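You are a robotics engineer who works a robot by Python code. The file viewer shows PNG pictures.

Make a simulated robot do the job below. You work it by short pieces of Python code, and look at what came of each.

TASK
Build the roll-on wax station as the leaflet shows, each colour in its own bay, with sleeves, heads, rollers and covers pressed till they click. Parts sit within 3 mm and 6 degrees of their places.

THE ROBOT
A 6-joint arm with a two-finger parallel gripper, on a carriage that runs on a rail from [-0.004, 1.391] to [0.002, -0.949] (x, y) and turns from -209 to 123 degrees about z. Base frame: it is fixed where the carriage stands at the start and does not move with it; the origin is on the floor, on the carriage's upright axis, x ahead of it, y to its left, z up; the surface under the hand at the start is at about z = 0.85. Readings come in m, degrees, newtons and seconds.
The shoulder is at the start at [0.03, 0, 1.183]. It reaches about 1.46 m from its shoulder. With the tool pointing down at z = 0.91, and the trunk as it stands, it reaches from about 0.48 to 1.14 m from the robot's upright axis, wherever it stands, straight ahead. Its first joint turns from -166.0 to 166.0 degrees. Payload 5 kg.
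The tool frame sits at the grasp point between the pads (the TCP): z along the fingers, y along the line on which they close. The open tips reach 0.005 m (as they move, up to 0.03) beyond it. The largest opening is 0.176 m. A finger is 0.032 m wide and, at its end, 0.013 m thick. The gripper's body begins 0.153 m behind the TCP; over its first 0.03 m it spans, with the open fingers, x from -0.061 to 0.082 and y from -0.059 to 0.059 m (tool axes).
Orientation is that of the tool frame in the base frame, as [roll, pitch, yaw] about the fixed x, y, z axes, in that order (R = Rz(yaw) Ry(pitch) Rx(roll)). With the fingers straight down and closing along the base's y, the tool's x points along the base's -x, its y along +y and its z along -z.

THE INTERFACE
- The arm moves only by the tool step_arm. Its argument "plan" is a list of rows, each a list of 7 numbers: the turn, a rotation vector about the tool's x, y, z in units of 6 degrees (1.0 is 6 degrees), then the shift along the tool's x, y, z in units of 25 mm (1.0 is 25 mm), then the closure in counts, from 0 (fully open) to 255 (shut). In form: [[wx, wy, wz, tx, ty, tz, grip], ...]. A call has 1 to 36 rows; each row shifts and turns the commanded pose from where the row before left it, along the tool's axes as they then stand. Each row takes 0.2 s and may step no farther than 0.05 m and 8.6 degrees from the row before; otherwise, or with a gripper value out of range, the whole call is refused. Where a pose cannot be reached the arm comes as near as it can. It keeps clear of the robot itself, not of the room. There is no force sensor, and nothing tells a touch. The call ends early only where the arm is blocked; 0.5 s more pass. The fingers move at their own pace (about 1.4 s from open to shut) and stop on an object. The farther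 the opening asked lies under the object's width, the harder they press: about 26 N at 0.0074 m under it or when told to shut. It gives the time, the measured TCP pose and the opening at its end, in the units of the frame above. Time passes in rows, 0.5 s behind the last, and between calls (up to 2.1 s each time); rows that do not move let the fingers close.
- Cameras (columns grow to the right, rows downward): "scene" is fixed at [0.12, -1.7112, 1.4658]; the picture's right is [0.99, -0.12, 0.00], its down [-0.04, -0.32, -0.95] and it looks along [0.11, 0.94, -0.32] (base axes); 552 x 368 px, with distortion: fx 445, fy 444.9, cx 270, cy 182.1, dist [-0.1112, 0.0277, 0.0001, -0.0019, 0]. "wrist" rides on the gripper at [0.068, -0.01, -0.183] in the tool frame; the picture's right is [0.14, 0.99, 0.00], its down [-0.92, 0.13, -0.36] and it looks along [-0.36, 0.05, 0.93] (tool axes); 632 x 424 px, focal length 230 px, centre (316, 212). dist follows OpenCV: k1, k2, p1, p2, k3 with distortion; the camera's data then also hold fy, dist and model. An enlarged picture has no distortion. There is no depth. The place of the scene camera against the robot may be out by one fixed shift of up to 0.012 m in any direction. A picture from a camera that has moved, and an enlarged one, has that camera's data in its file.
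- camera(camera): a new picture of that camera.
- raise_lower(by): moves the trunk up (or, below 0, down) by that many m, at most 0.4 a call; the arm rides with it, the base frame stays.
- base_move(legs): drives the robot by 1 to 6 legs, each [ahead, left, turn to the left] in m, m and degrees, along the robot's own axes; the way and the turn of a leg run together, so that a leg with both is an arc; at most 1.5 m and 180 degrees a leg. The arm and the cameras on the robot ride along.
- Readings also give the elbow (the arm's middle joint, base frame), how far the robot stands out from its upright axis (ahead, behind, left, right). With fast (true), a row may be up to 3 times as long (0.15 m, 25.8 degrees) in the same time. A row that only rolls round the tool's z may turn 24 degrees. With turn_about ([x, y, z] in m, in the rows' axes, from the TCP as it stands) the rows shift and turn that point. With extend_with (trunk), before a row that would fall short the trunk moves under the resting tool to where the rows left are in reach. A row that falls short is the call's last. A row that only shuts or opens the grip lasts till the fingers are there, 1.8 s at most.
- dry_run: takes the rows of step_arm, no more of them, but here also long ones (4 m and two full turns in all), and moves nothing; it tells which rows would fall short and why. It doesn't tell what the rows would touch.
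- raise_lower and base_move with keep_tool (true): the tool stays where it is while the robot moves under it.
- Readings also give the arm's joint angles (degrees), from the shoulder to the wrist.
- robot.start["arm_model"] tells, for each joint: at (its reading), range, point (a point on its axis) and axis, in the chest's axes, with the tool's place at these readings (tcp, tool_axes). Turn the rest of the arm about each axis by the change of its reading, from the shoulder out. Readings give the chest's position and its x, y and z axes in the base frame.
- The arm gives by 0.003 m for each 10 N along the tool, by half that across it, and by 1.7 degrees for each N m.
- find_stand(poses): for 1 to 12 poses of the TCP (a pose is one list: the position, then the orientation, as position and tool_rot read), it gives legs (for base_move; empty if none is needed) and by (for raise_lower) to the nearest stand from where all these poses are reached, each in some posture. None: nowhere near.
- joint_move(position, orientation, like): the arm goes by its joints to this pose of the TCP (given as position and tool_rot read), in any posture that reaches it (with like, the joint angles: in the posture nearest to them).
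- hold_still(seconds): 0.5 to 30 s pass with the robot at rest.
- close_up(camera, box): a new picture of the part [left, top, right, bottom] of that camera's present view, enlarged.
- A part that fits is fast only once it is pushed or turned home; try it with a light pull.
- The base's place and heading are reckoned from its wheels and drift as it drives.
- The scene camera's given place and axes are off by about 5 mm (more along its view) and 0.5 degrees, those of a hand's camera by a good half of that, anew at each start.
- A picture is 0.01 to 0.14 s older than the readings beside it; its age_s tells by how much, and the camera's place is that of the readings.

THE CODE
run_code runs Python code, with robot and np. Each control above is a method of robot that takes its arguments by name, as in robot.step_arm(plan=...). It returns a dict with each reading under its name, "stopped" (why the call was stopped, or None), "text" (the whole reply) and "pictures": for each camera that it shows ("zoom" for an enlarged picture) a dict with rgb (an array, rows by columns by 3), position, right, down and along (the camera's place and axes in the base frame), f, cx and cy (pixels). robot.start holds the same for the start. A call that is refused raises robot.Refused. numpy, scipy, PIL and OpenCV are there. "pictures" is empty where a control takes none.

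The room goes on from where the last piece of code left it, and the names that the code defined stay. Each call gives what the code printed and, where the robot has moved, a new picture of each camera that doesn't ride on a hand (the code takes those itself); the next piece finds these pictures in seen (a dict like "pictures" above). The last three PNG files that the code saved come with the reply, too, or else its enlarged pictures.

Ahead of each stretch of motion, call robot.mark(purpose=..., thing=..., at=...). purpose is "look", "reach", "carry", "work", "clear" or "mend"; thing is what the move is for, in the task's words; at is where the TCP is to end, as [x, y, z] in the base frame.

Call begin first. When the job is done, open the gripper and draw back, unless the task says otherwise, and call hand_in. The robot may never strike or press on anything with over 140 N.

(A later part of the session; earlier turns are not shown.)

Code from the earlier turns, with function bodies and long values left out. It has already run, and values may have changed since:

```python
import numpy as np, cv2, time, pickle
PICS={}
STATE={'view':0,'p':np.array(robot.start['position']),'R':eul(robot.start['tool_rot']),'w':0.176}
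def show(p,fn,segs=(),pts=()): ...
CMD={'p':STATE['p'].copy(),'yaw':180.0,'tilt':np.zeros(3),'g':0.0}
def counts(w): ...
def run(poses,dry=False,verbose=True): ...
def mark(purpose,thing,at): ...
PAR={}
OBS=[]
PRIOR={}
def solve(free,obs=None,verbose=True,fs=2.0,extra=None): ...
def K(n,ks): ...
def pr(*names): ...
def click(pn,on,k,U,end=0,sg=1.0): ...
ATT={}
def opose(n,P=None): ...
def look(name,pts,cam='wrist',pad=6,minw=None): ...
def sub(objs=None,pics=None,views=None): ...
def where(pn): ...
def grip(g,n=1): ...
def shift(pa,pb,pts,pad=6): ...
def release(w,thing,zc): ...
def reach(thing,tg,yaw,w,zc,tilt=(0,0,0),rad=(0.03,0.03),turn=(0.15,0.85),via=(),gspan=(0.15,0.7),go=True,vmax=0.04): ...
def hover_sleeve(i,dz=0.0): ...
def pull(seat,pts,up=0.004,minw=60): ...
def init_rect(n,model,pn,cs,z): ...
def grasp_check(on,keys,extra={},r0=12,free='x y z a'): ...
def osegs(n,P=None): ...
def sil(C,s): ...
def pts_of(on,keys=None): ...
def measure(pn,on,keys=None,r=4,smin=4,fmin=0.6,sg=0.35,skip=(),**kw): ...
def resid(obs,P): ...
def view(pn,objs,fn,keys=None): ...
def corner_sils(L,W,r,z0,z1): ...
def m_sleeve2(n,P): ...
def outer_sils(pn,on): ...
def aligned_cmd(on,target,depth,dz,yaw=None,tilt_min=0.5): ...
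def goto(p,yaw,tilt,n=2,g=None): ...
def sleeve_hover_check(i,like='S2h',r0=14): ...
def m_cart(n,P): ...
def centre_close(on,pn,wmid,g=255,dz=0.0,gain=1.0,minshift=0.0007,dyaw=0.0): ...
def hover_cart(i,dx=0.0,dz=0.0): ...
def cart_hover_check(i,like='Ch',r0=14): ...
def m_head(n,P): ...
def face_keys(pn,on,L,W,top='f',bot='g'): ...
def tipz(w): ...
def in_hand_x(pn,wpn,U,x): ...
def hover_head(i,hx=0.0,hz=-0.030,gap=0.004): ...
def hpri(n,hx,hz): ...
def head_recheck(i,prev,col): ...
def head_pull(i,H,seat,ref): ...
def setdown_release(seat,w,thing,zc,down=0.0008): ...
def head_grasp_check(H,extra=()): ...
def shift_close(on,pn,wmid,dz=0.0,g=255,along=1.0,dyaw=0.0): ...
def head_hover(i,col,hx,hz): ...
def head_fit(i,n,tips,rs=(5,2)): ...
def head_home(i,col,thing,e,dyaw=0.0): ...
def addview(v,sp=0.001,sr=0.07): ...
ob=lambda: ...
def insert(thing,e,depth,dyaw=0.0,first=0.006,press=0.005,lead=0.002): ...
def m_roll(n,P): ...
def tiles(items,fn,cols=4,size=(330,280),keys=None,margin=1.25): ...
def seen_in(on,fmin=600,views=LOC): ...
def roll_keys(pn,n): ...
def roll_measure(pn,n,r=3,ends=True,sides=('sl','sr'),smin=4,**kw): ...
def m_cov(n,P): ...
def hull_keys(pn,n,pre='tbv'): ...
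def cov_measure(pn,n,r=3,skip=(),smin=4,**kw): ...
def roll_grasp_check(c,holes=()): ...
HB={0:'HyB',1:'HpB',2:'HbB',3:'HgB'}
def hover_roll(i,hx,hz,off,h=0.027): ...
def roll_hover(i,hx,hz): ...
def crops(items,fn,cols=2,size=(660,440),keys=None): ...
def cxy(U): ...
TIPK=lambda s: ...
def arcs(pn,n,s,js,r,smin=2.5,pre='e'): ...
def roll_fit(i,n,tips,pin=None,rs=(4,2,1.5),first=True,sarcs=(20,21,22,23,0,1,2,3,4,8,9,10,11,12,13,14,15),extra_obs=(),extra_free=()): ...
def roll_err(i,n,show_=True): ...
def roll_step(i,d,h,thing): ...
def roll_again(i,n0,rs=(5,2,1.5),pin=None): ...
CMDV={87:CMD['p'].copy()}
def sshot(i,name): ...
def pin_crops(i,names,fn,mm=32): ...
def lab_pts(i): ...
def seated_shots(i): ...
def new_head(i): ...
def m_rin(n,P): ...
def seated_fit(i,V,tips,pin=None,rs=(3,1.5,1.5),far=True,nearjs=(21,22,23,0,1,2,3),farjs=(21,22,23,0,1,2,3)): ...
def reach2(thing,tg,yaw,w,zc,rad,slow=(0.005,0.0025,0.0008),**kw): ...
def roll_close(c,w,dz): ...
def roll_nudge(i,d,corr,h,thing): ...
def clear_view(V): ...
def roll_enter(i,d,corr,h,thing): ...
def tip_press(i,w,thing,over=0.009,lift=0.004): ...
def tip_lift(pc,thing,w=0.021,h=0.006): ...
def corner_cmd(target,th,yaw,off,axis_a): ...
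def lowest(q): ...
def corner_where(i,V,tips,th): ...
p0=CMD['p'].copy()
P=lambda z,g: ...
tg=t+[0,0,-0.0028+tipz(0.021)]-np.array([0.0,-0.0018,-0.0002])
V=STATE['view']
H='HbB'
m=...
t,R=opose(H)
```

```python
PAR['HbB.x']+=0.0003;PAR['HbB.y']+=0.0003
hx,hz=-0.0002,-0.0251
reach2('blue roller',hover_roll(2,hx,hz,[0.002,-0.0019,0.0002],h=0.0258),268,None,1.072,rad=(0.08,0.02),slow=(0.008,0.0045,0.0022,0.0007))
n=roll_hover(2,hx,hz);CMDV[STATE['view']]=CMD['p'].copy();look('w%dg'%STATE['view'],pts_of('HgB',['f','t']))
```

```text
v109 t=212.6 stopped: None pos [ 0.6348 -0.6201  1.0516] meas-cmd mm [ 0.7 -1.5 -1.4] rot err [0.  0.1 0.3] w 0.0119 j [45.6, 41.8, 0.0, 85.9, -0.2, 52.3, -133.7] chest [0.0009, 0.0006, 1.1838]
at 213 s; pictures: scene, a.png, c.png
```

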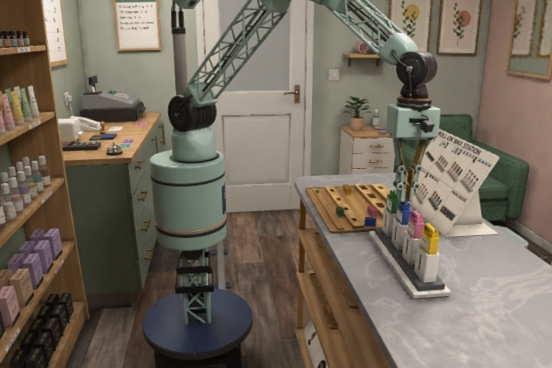

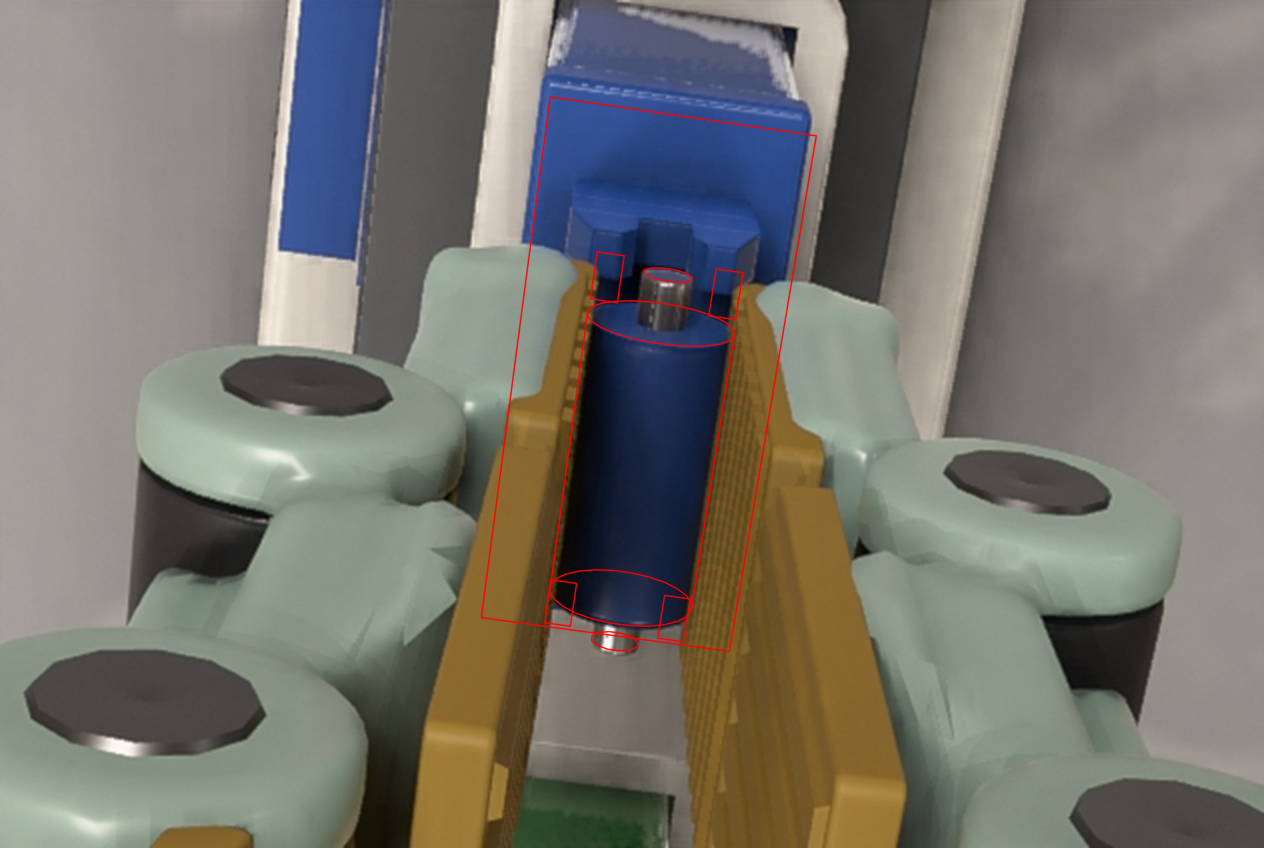

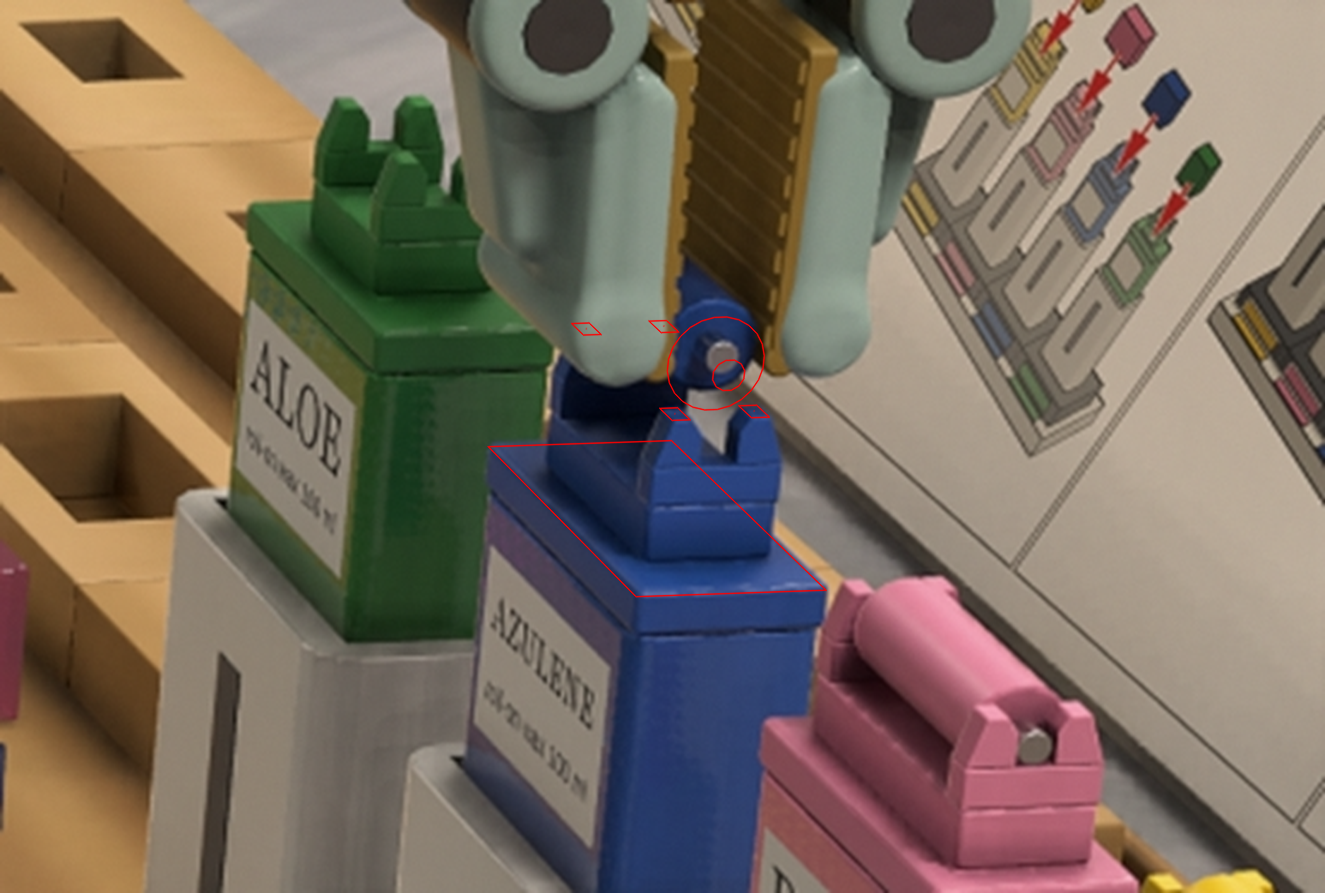

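```python
OBS[:]=[o for o in OBS if not(o['o']=='HbB' and o['p']=='w104a')]
d=roll_fit(2,n,[(602,254),(724,270)],pin=(722,357),sarcs=(22,23,0,1,2,3,4,9,10,11,12,13,14))
```

```text
n 55 median px 0.27 rms 0.44 bad [('w109c', 'SB2', 'b-l', [-1.6, -0.0])]
['t-+o', 't-+e', 't-+n', 't--o', 't--e', 't--n', 'g-l', 'f-l', 'g-l', 'v-l', 'v-w'] 24 12
Rb109 x=0.00(0.12) y=0.19(0.06) z=-23.87(0.35) a=0.38(0.24) tx=0.00 ty=0.10(0.32)
HbB x=635.23(0.10) y=-621.86(0.15) z=1002.81(0.09) a=87.94(0.16) tx=-0.13(0.13) ty=0.12(0.22)
w109 tool [ 634.9 -621.  1053.4] minus cmd [ 0.8 -2.4  0.4] rot [-0.23  0.04  0.25]
roller in head frame mm (along, across, up) [ 0.64  0.26 26.72] yaw 0.69 pitch 0.01
at 213 s; pictures: a.png
```

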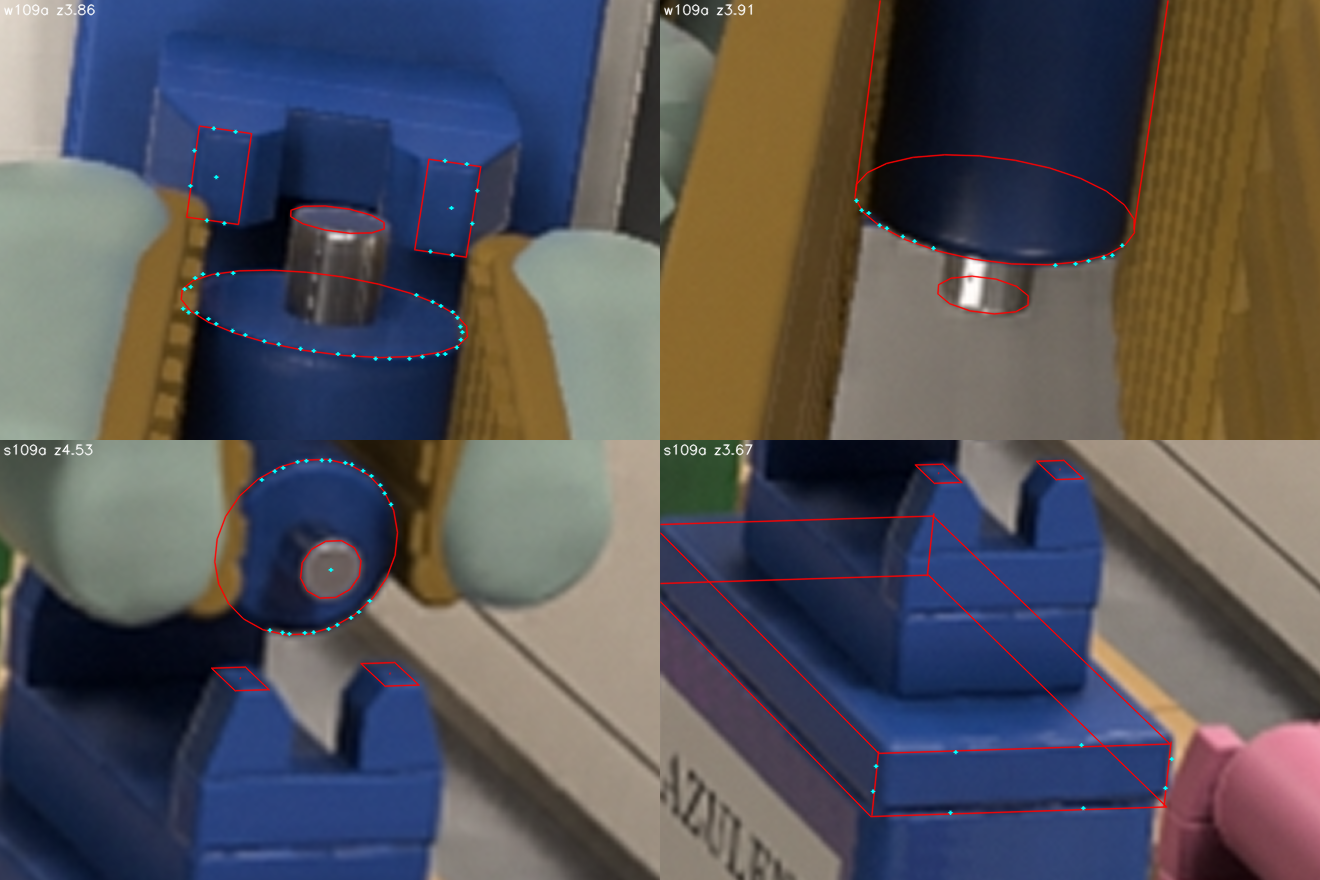

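```python
roll_nudge(2,d,(-0.0006,-0.0002),0.0245,'blue roller');n0=n;n=roll_again(2,n0)
```

```text
v110 t=213.4 stopped: None pos [ 0.6353 -0.6206  1.0508] meas-cmd mm [ 1.  -1.4 -0. ] rot err [0.  0.1 0.3] w 0.0119 j [45.6, 42.0, 0.0, 85.8, -0.2, 52.2, -133.8] chest [0.001, 0.0005, 1.1838]
at 213 s; pictures: scene, b.png, c.png
```

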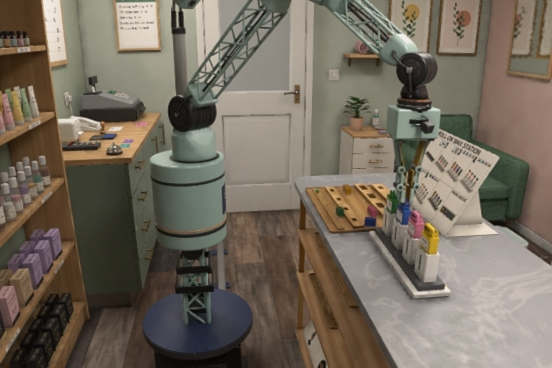

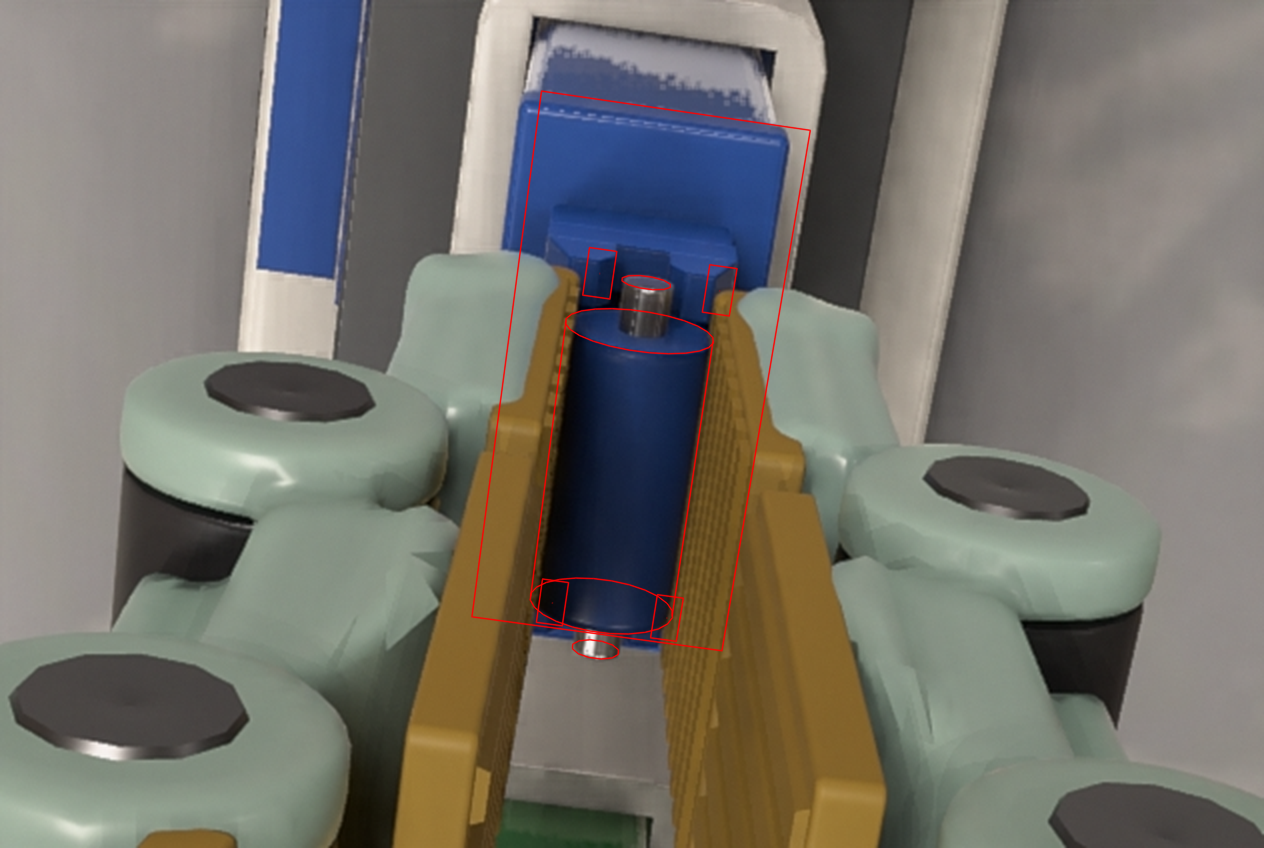

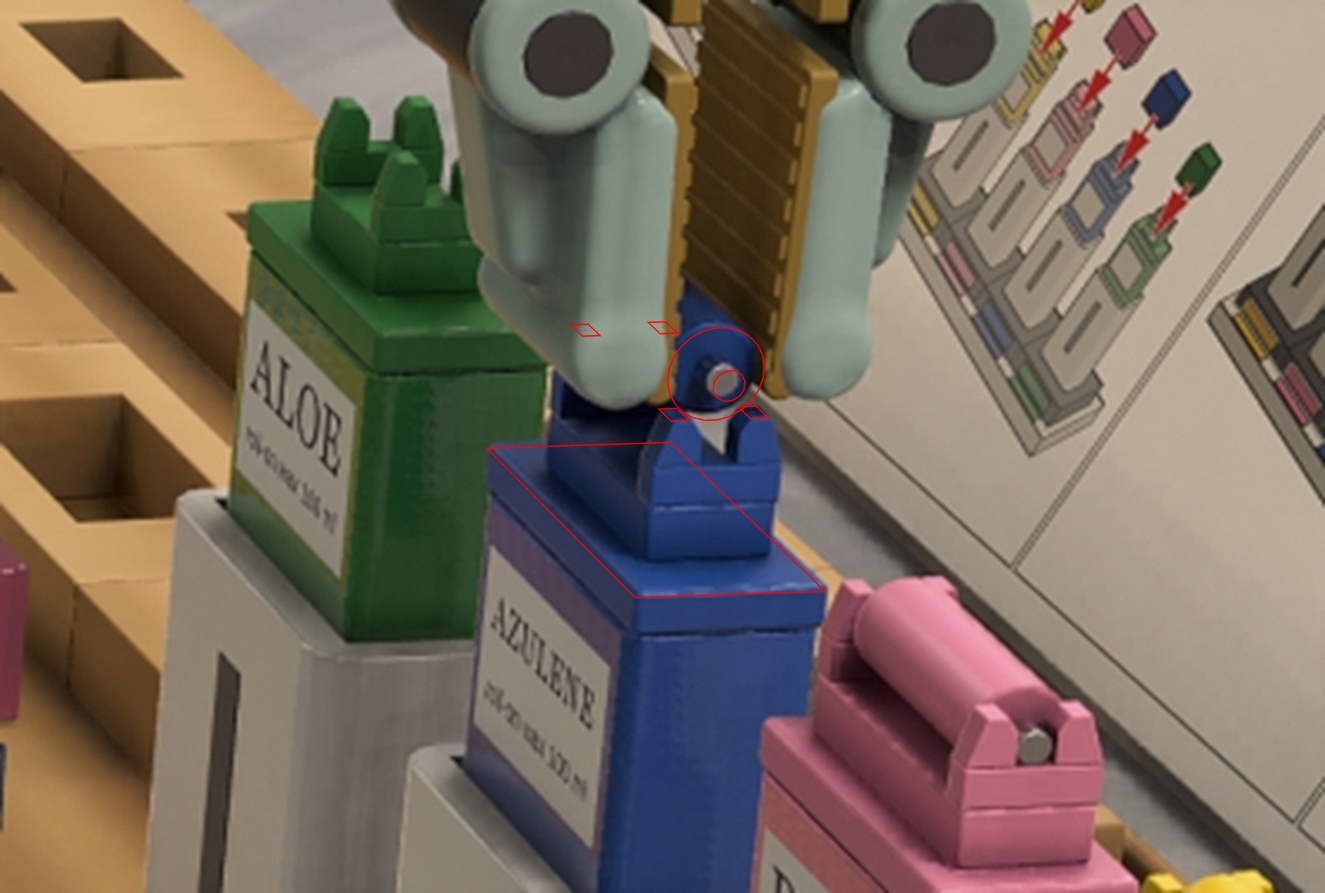

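```python
clear_view(110);d=roll_fit(2,n,[(579,281),(701,297)],pin=(723,381),sarcs=(22,23,0,1,2,3,4,9,10,11,12,13))
```

```text
n 66 median px 0.32 rms 0.7 bad []
['t-+o', 't-+e', 't--o', 't--n', 'f-l', 'g-l', 'v-l', 'v-w'] 24 12
Rb110 x=0.06(0.06) y=0.26(0.05) z=-23.78(0.17) a=0.40(0.19) tx=0.00 ty=-0.09(0.22)
HbB x=635.22(0.06) y=-621.86(0.04) z=1002.83(0.05) a=87.96(0.14) tx=-0.14(0.11) ty=0.18(0.13)
w110 tool [ 634.8 -621.5 1050.5] minus cmd [ 0.6 -2.3 -0.3] rot [0.03 0.12 0.2 ]
roller in head frame mm (along, across, up) [ 0.19  0.28 23.91] yaw 0.65 pitch 0.08
at 213 s; pictures: a.png
```

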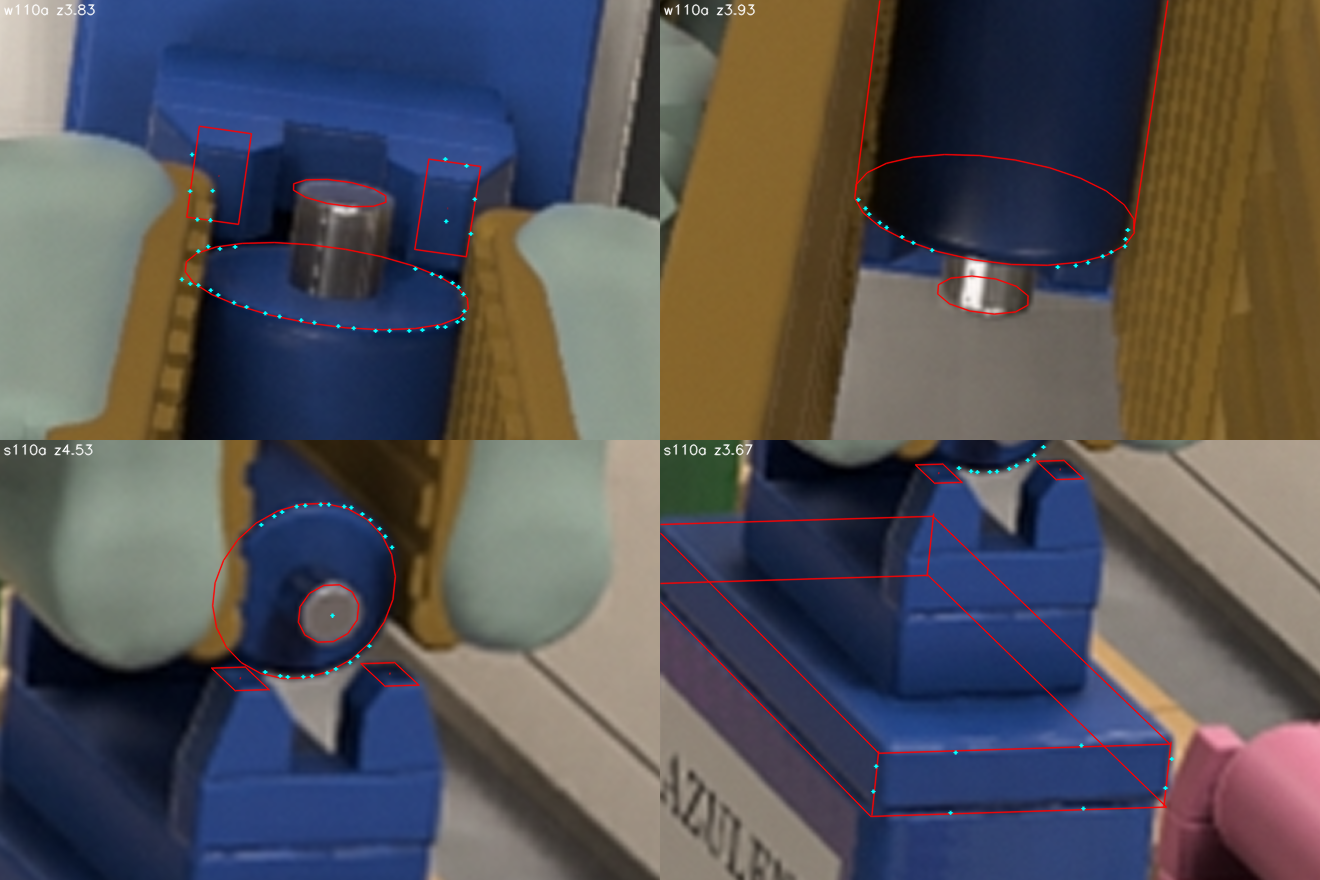

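```python
def roll_fit(i,n,tips,pin=None,rs=(3,2,1.5),first=True,sarcs=(20,21,22,23,0,1,2,3,4,8,9,10,11,12,13,14,15),tipk=('t-+e','t--e','t-+n','t--n','t-+o','t--o'),warcs=(3,4,5,7,8,9,15,16,17,19,20,21,22,2,23,1,0)):
    H=HB[i];w=ATT[n];V=PICS[w].view;sn='s%da'%V;wa=w+'a'
    if first:
        clear_view(V);OBS[:]=[o for o in OBS if not(o['o']==n or o['p']==sn)]
        for k,U in zip(['t--c','t-+c'],tips):
            if U: click(wa,H,k,U,sg=1.0)
        if pin: click(sn,n,'c+',pin,sg=1.0)
    PRIOR[H+'.tx']=(0,0.4);PRIOR[H+'.ty']=(0,0.3);PRIOR[H+'.z']=(1.0025,0.0002)
    fr=addview(V)+K(n,'x y z a ty')+K(H,'x y z a tx ty')
    ob=lambda:sub(views=[V])+sub(pics=[sn])+[o for o in sub([H]) if PICS[o['p']].view!=V and o['p']!=sn]
    solve(addview(V),ob(),verbose=False,fs=50)
    for j,rr in enumerate(rs):
        m=measure(wa,H,list(tipk),r=min(rr,2),smin=1.5,t0=.15,t1=.85,dslope=0.6)+measure(wa,H,['g-l'],r=min(rr,2),smin=2)
        if j: measure(w+'c','SB%d'%i,['i-l'],r=4,smin=2.5)
        m+=measure(sn,H,['f-l','g-l','v-w','v-l'],r=min(rr,2.5),smin=2,minlen=4)
        OBS[:]=[o for o in OBS if not(o['o']==n and not o.get('pt'))]
        a=arcs(wa,n,'+',warcs,rr)+arcs(wa,n,'-',[2,3,4,5,19,20,21,22],rr)
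        b=arcs(sn,n,'+',sarcs,rr*0.8)
        o_=ob();res=solve(fr,o_,verbose=j==len(rs)-1,fs=max(2,rr*0.7))
    print(m,len(a),len(b));pr(n,H);where(w);return roll_err(i,n)
d=roll_fit(2,n,[cxy((218,190))[1],cxy((445,223))[1]],pin=(723,381),sarcs=(22,23,0,1,2,3,4,9,10,11,12,13),tipk=('t-+e','t--e','t-+n','t-+o'),warcs=(3,4,5,7,8,9,15,16,17,20,21,22,2,23,1,0))
```

```text
Traceback (most recent call last):
  File "code130", line 21, in <module>
    d=roll_fit(2,n,[cxy((218,190))[1],cxy((445,223))[1]],pin=(723,381),sarcs=(22,23,0,1,2,3,4,9,10,11,12,13),tipk=('t-+e','t--e','t-+n','t-+o'),warcs=(3,4,5,7,8,9,15,16,17,20,21,22,2,23,1,0))
  File "code130", line 6, in roll_fit
    if U: click(wa,H,k,U,sg=1.0)
       ^
ValueError: The truth value of an array with more than one element is ambiguous. Use a.any() or a.all()
at 213 s; pictures: none, as the robot has not moved
```

```python
T1,T2=tuple(cxy((218,190))[1]),tuple(cxy((445,223))[1]);print(T1,T2)
d=roll_fit(2,n,[T1,T2],pin=(723,381),sarcs=(22,23,0,1,2,3,4,9,10,11,12,13),tipk=('t-+e','t--e','t-+n','t-+o'),warcs=(3,4,5,7,8,9,15,16,17,20,21,22,2,23,1,0))
```

```text
(np.float64(581.7867477013224), np.float64(280.61769616672836)) (np.float64(700.3434787764481), np.float64(297.85281566223125))
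n 63 median px 0.22 rms 0.44 bad [('w110c', 'SB2', 'i-l', [2.1, 2.2])]
['t-+o', 't-+e', 't-+n', 't--e', 'g-l', 'f-l', 'g-l', 'v-l', 'v-w'] 21 12
Rb110 x=0.02(0.06) y=0.14(0.06) z=-23.85(0.17) a=0.30(0.21) tx=0.00 ty=0.03(0.22)
HbB x=635.20(0.06) y=-621.81(0.04) z=1002.87(0.05) a=88.04(0.13) tx=0.00(0.10) ty=0.13(0.13)
w110 tool [ 634.8 -622.3 1050.9] minus cmd [ 0.6 -3.1  0.1] rot [0.01 0.12 0.21]
roller in head frame mm (along, across, up) [-0.55  0.32 24.18] yaw 0.47 pitch 0.03
at 213 s; pictures: a.png
```

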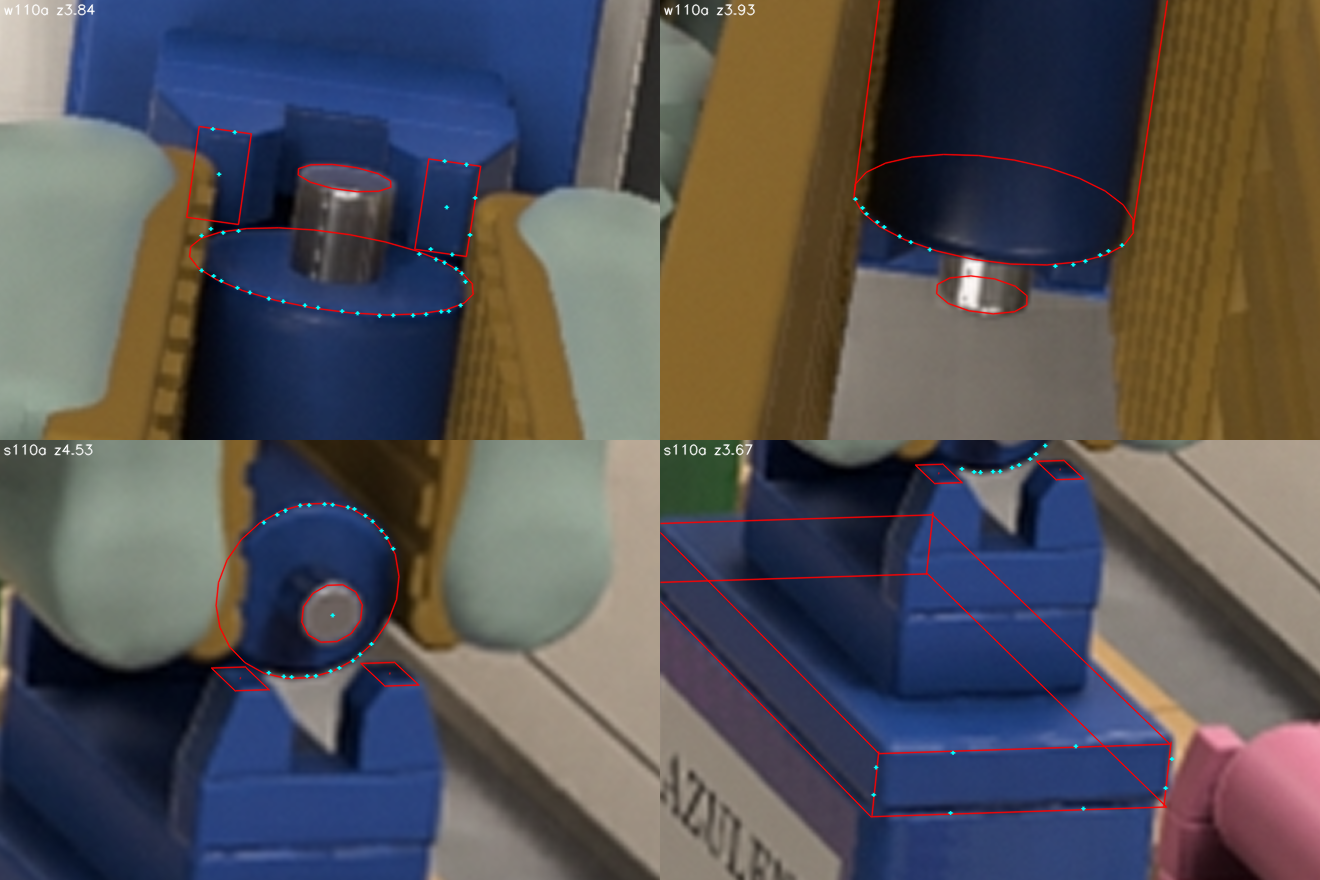

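```python
def roll_enter(i,d,corr,h,thing):
    t,R=opose(HB[i]);a=CMD['p']+R@np.array([corr[0],corr[1],min(0,0.0244-d[2])]);b=np.r_[a[:2],CMD['p'][2]+h-d[2]];mark('carry',thing,b)
    return run([(q,CMD['yaw'],CMD['tilt'].copy(),CMD['g']) for q in [a]+[a+(b-a)*x for x in(0.15,0.55,1)]])
roll_enter(2,d,(0.00038,-0.0001),0.0214,'blue roller');n0=n;n=roll_again(2,n0)
```

```text
v111 t=214.5 stopped: None pos [ 0.6363 -0.6202  1.0474] meas-cmd mm [ 1.9 -1.4 -0.6] rot err [0.  0.1 0.3] w 0.0119 j [45.6, 42.1, 0.0, 86.0, -0.2, 52.0, -133.7] chest [0.0009, 0.0006, 1.1838]
at 214 s; pictures: scene, b.png, c.png
```

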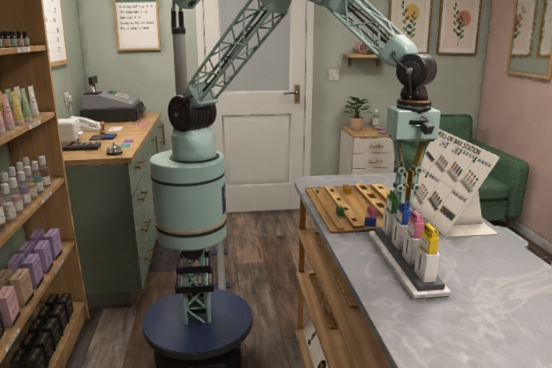

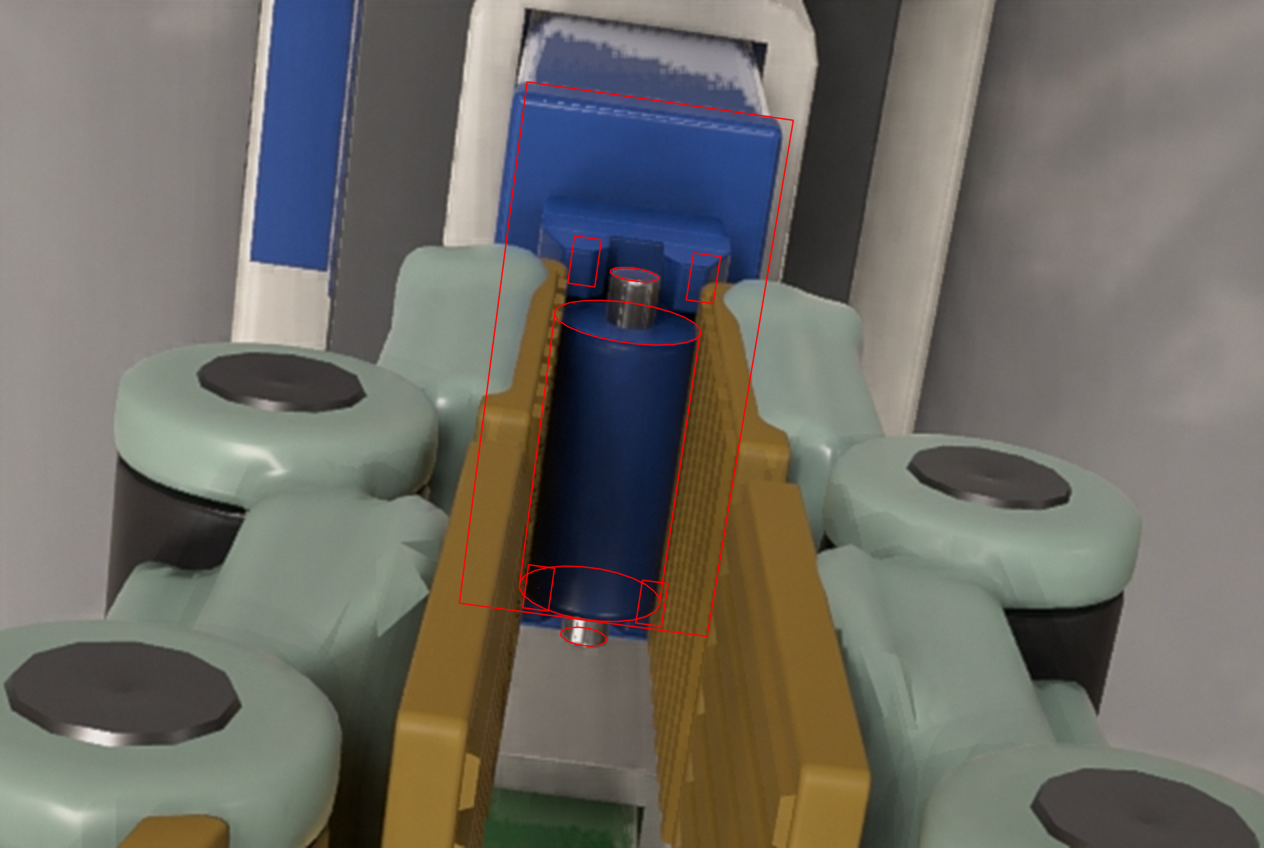

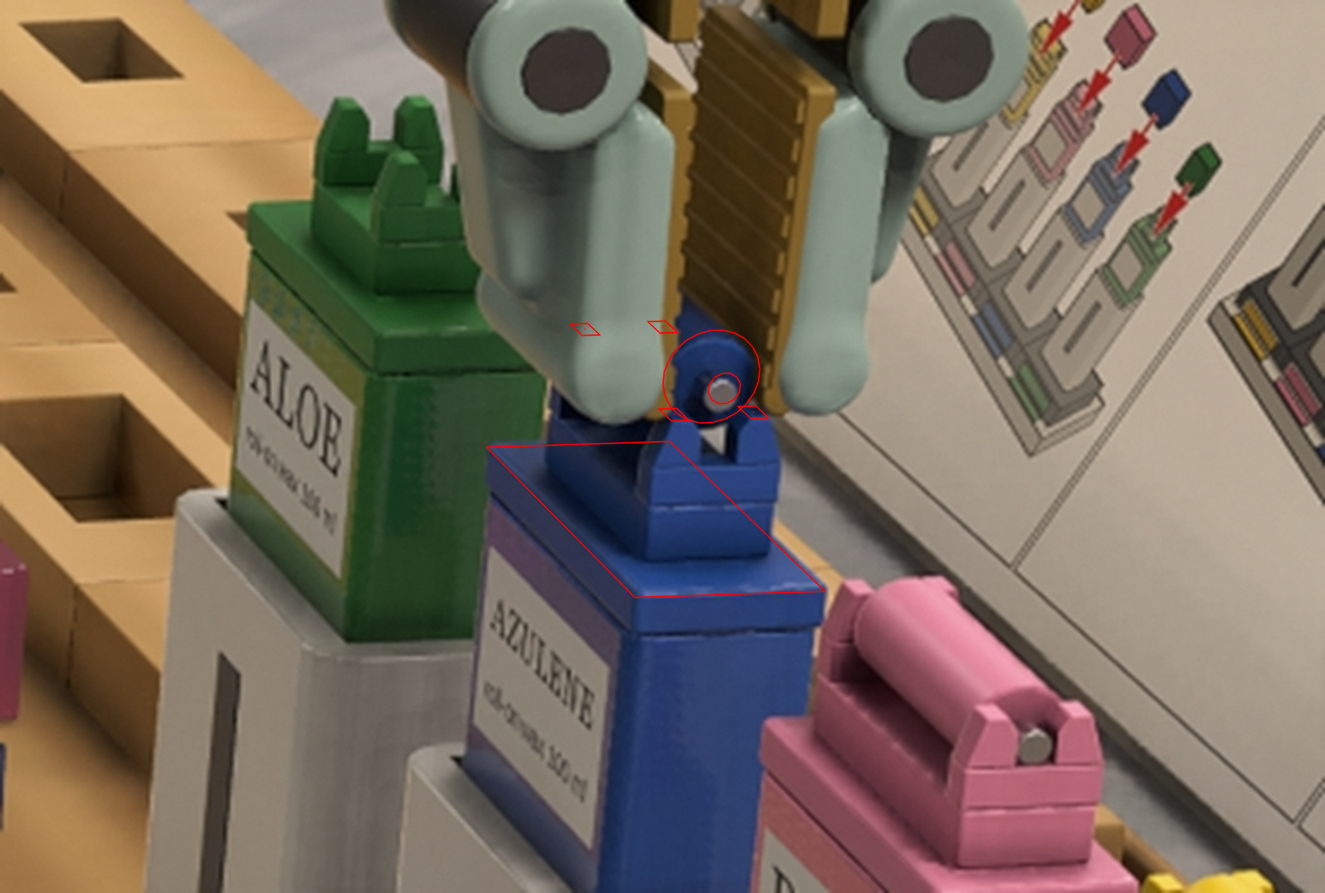

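```python
d=roll_fit(2,n,[(576,271),(695,288)],pin=(721,393),sarcs=(22,23,0,1,2,3,4),tipk=('t-+e','t--e','t-+n'),warcs=(3,4,5,16,17,20,21,22,2,23,1,0))
```

```text
n 65 median px 0.17 rms 0.48 bad [('w111c', 'SB2', 'i-l', [1.9, 1.9])]
['t-+e', 't-+n', 't--e', 'g-l', 'f-l', 'g-l', 'v-l', 'v-w'] 18 7
Rb111 x=0.02(0.07) y=0.16(0.07) z=-23.88(0.17) a=0.05(0.21) tx=0.00 ty=-0.07(0.23)
HbB x=635.22(0.05) y=-621.80(0.03) z=1002.90(0.04) a=88.09(0.12) tx=0.05(0.08) ty=0.05(0.12)
w111 tool [ 635.3 -621.5 1048.6] minus cmd [ 0.9 -2.7  0.6] rot [-0.01  0.04  0.2 ]
roller in head frame mm (along, across, up) [ 0.25 -0.16 21.82] yaw 0.16 pitch -0.13
at 214 s; pictures: a.png
```

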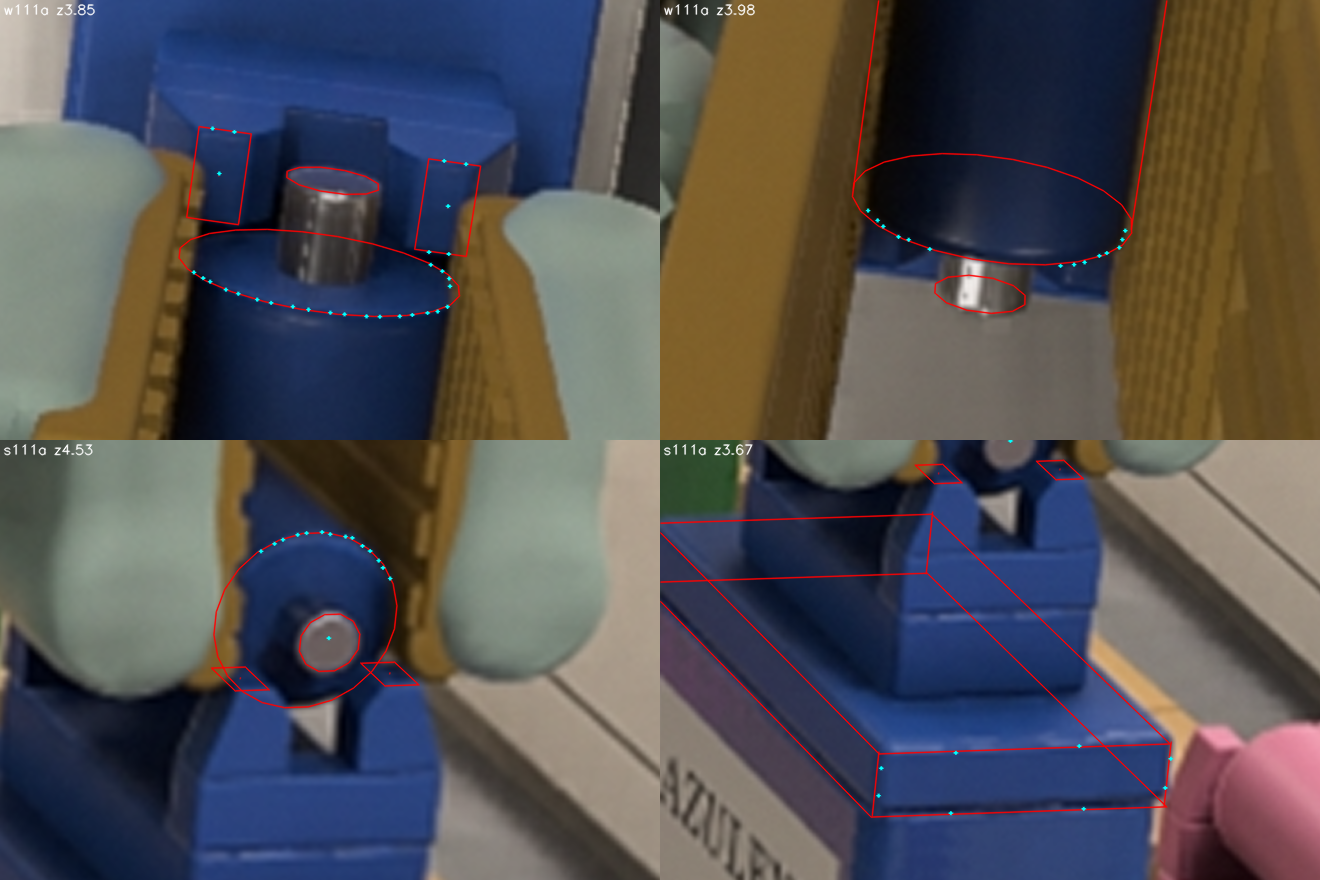

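```python
mark('clear','blue roller',CMD['p']);run(grip(counts(0.019)));V=seated_shots(2)
```

```text
v112 t=215.2 stopped: None pos [ 0.6358 -0.6198  1.0461] meas-cmd mm [ 1.4 -1.  -1.9] rot err [0.  0.1 0.3] w 0.0188 j [45.6, 42.1, 0.0, 86.0, -0.2, 51.9, -133.7] chest [0.0009, 0.0006, 1.1838]
at 215 s; pictures: scene, b.png, c.png
```

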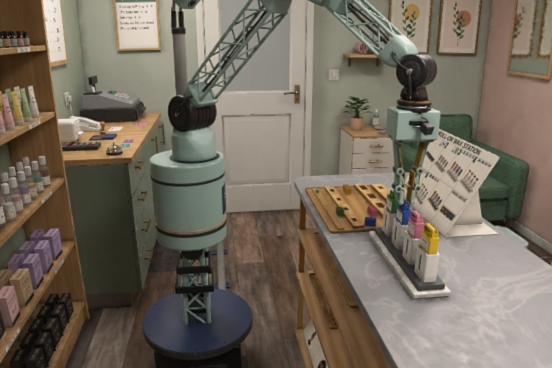

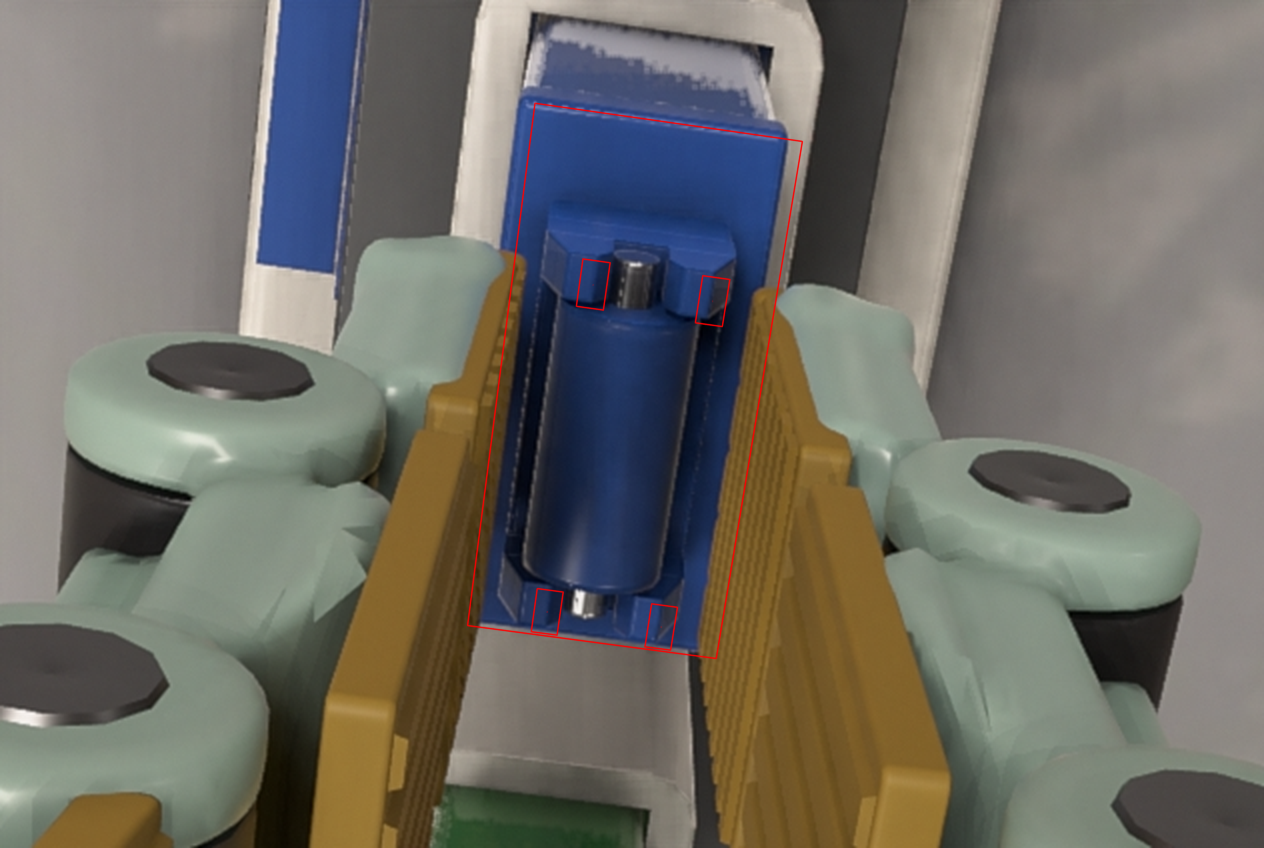

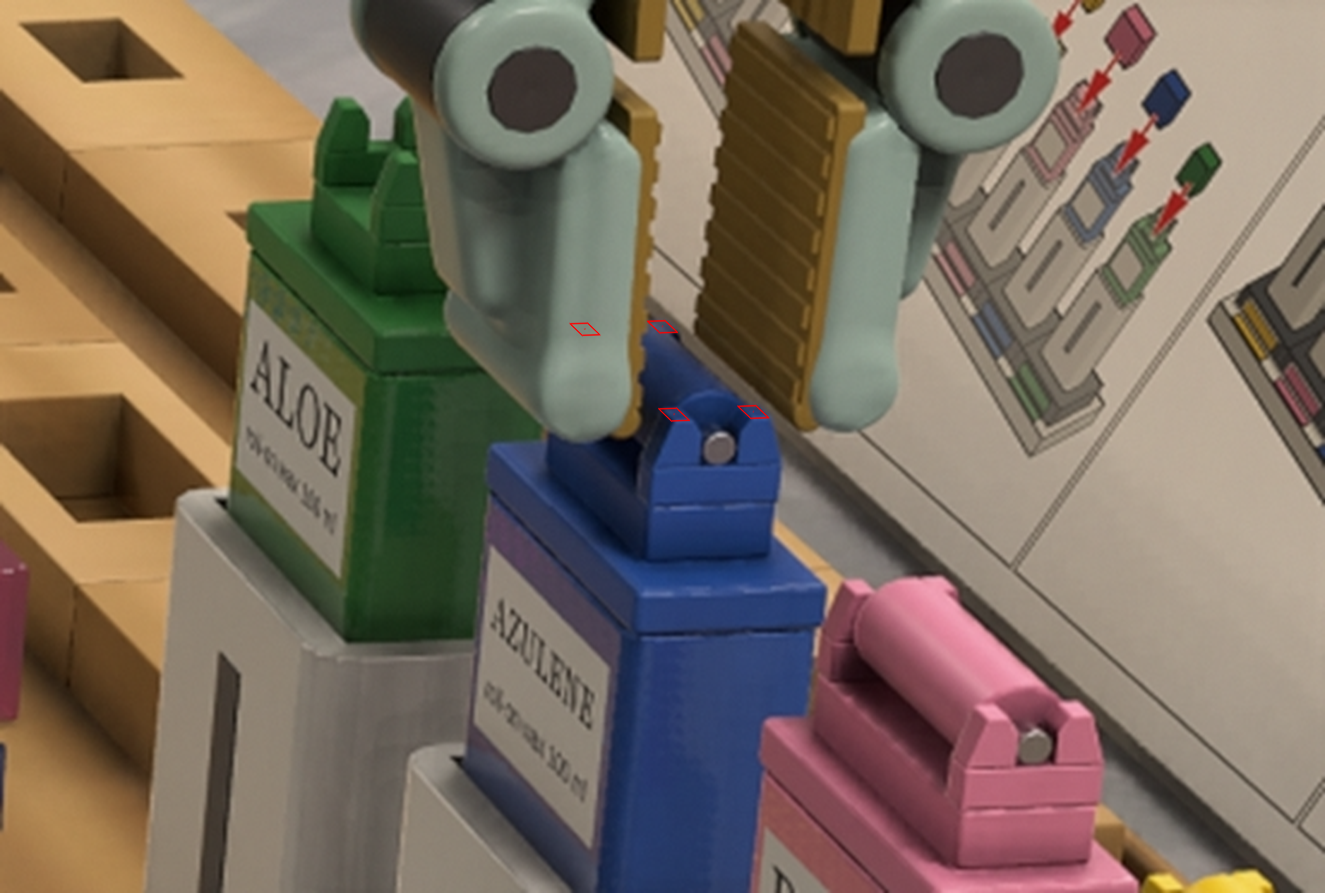

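```python
nS=seated_fit(2,112,[(578,276),(699,292),(534,604),(648,620)],pin=(719,447));where('w112')
pc=tip_press(2,'w112','blue roller',over=0.010,lift=0.0045);V=STATE['view'];sshot(2,'s%da'%V);view('s%da'%V,[HB[2]],'c.png',['t'])
```

```text
17 15 roller in forks mm: along -0.25 across -0.19 up 15.54
HbB112 x=635.75(0.17) y=-621.30(0.31) z=1002.73(0.14) a=88.01(0.10) tx=0.15(0.12) ty=-0.15(0.24)
w112 tool [ 635.3 -620.6 1045.6] minus cmd [ 1.  -1.8 -2.4] rot [-0.18 -0.01  0.19]
v113 t=217.5 stopped: None pos [ 0.6359 -0.6207  1.0485] meas-cmd mm [ 1.2 -1.9  5.8] rot err [-0.3   0.01  0.3 ] w 0.0 j [45.5, 42.1, 0.0, 86.0, -0.2, 51.7, -133.7] chest [0.0005, 0.001, 1.184]
at 218 s; pictures: scene, a.png, c.png
```

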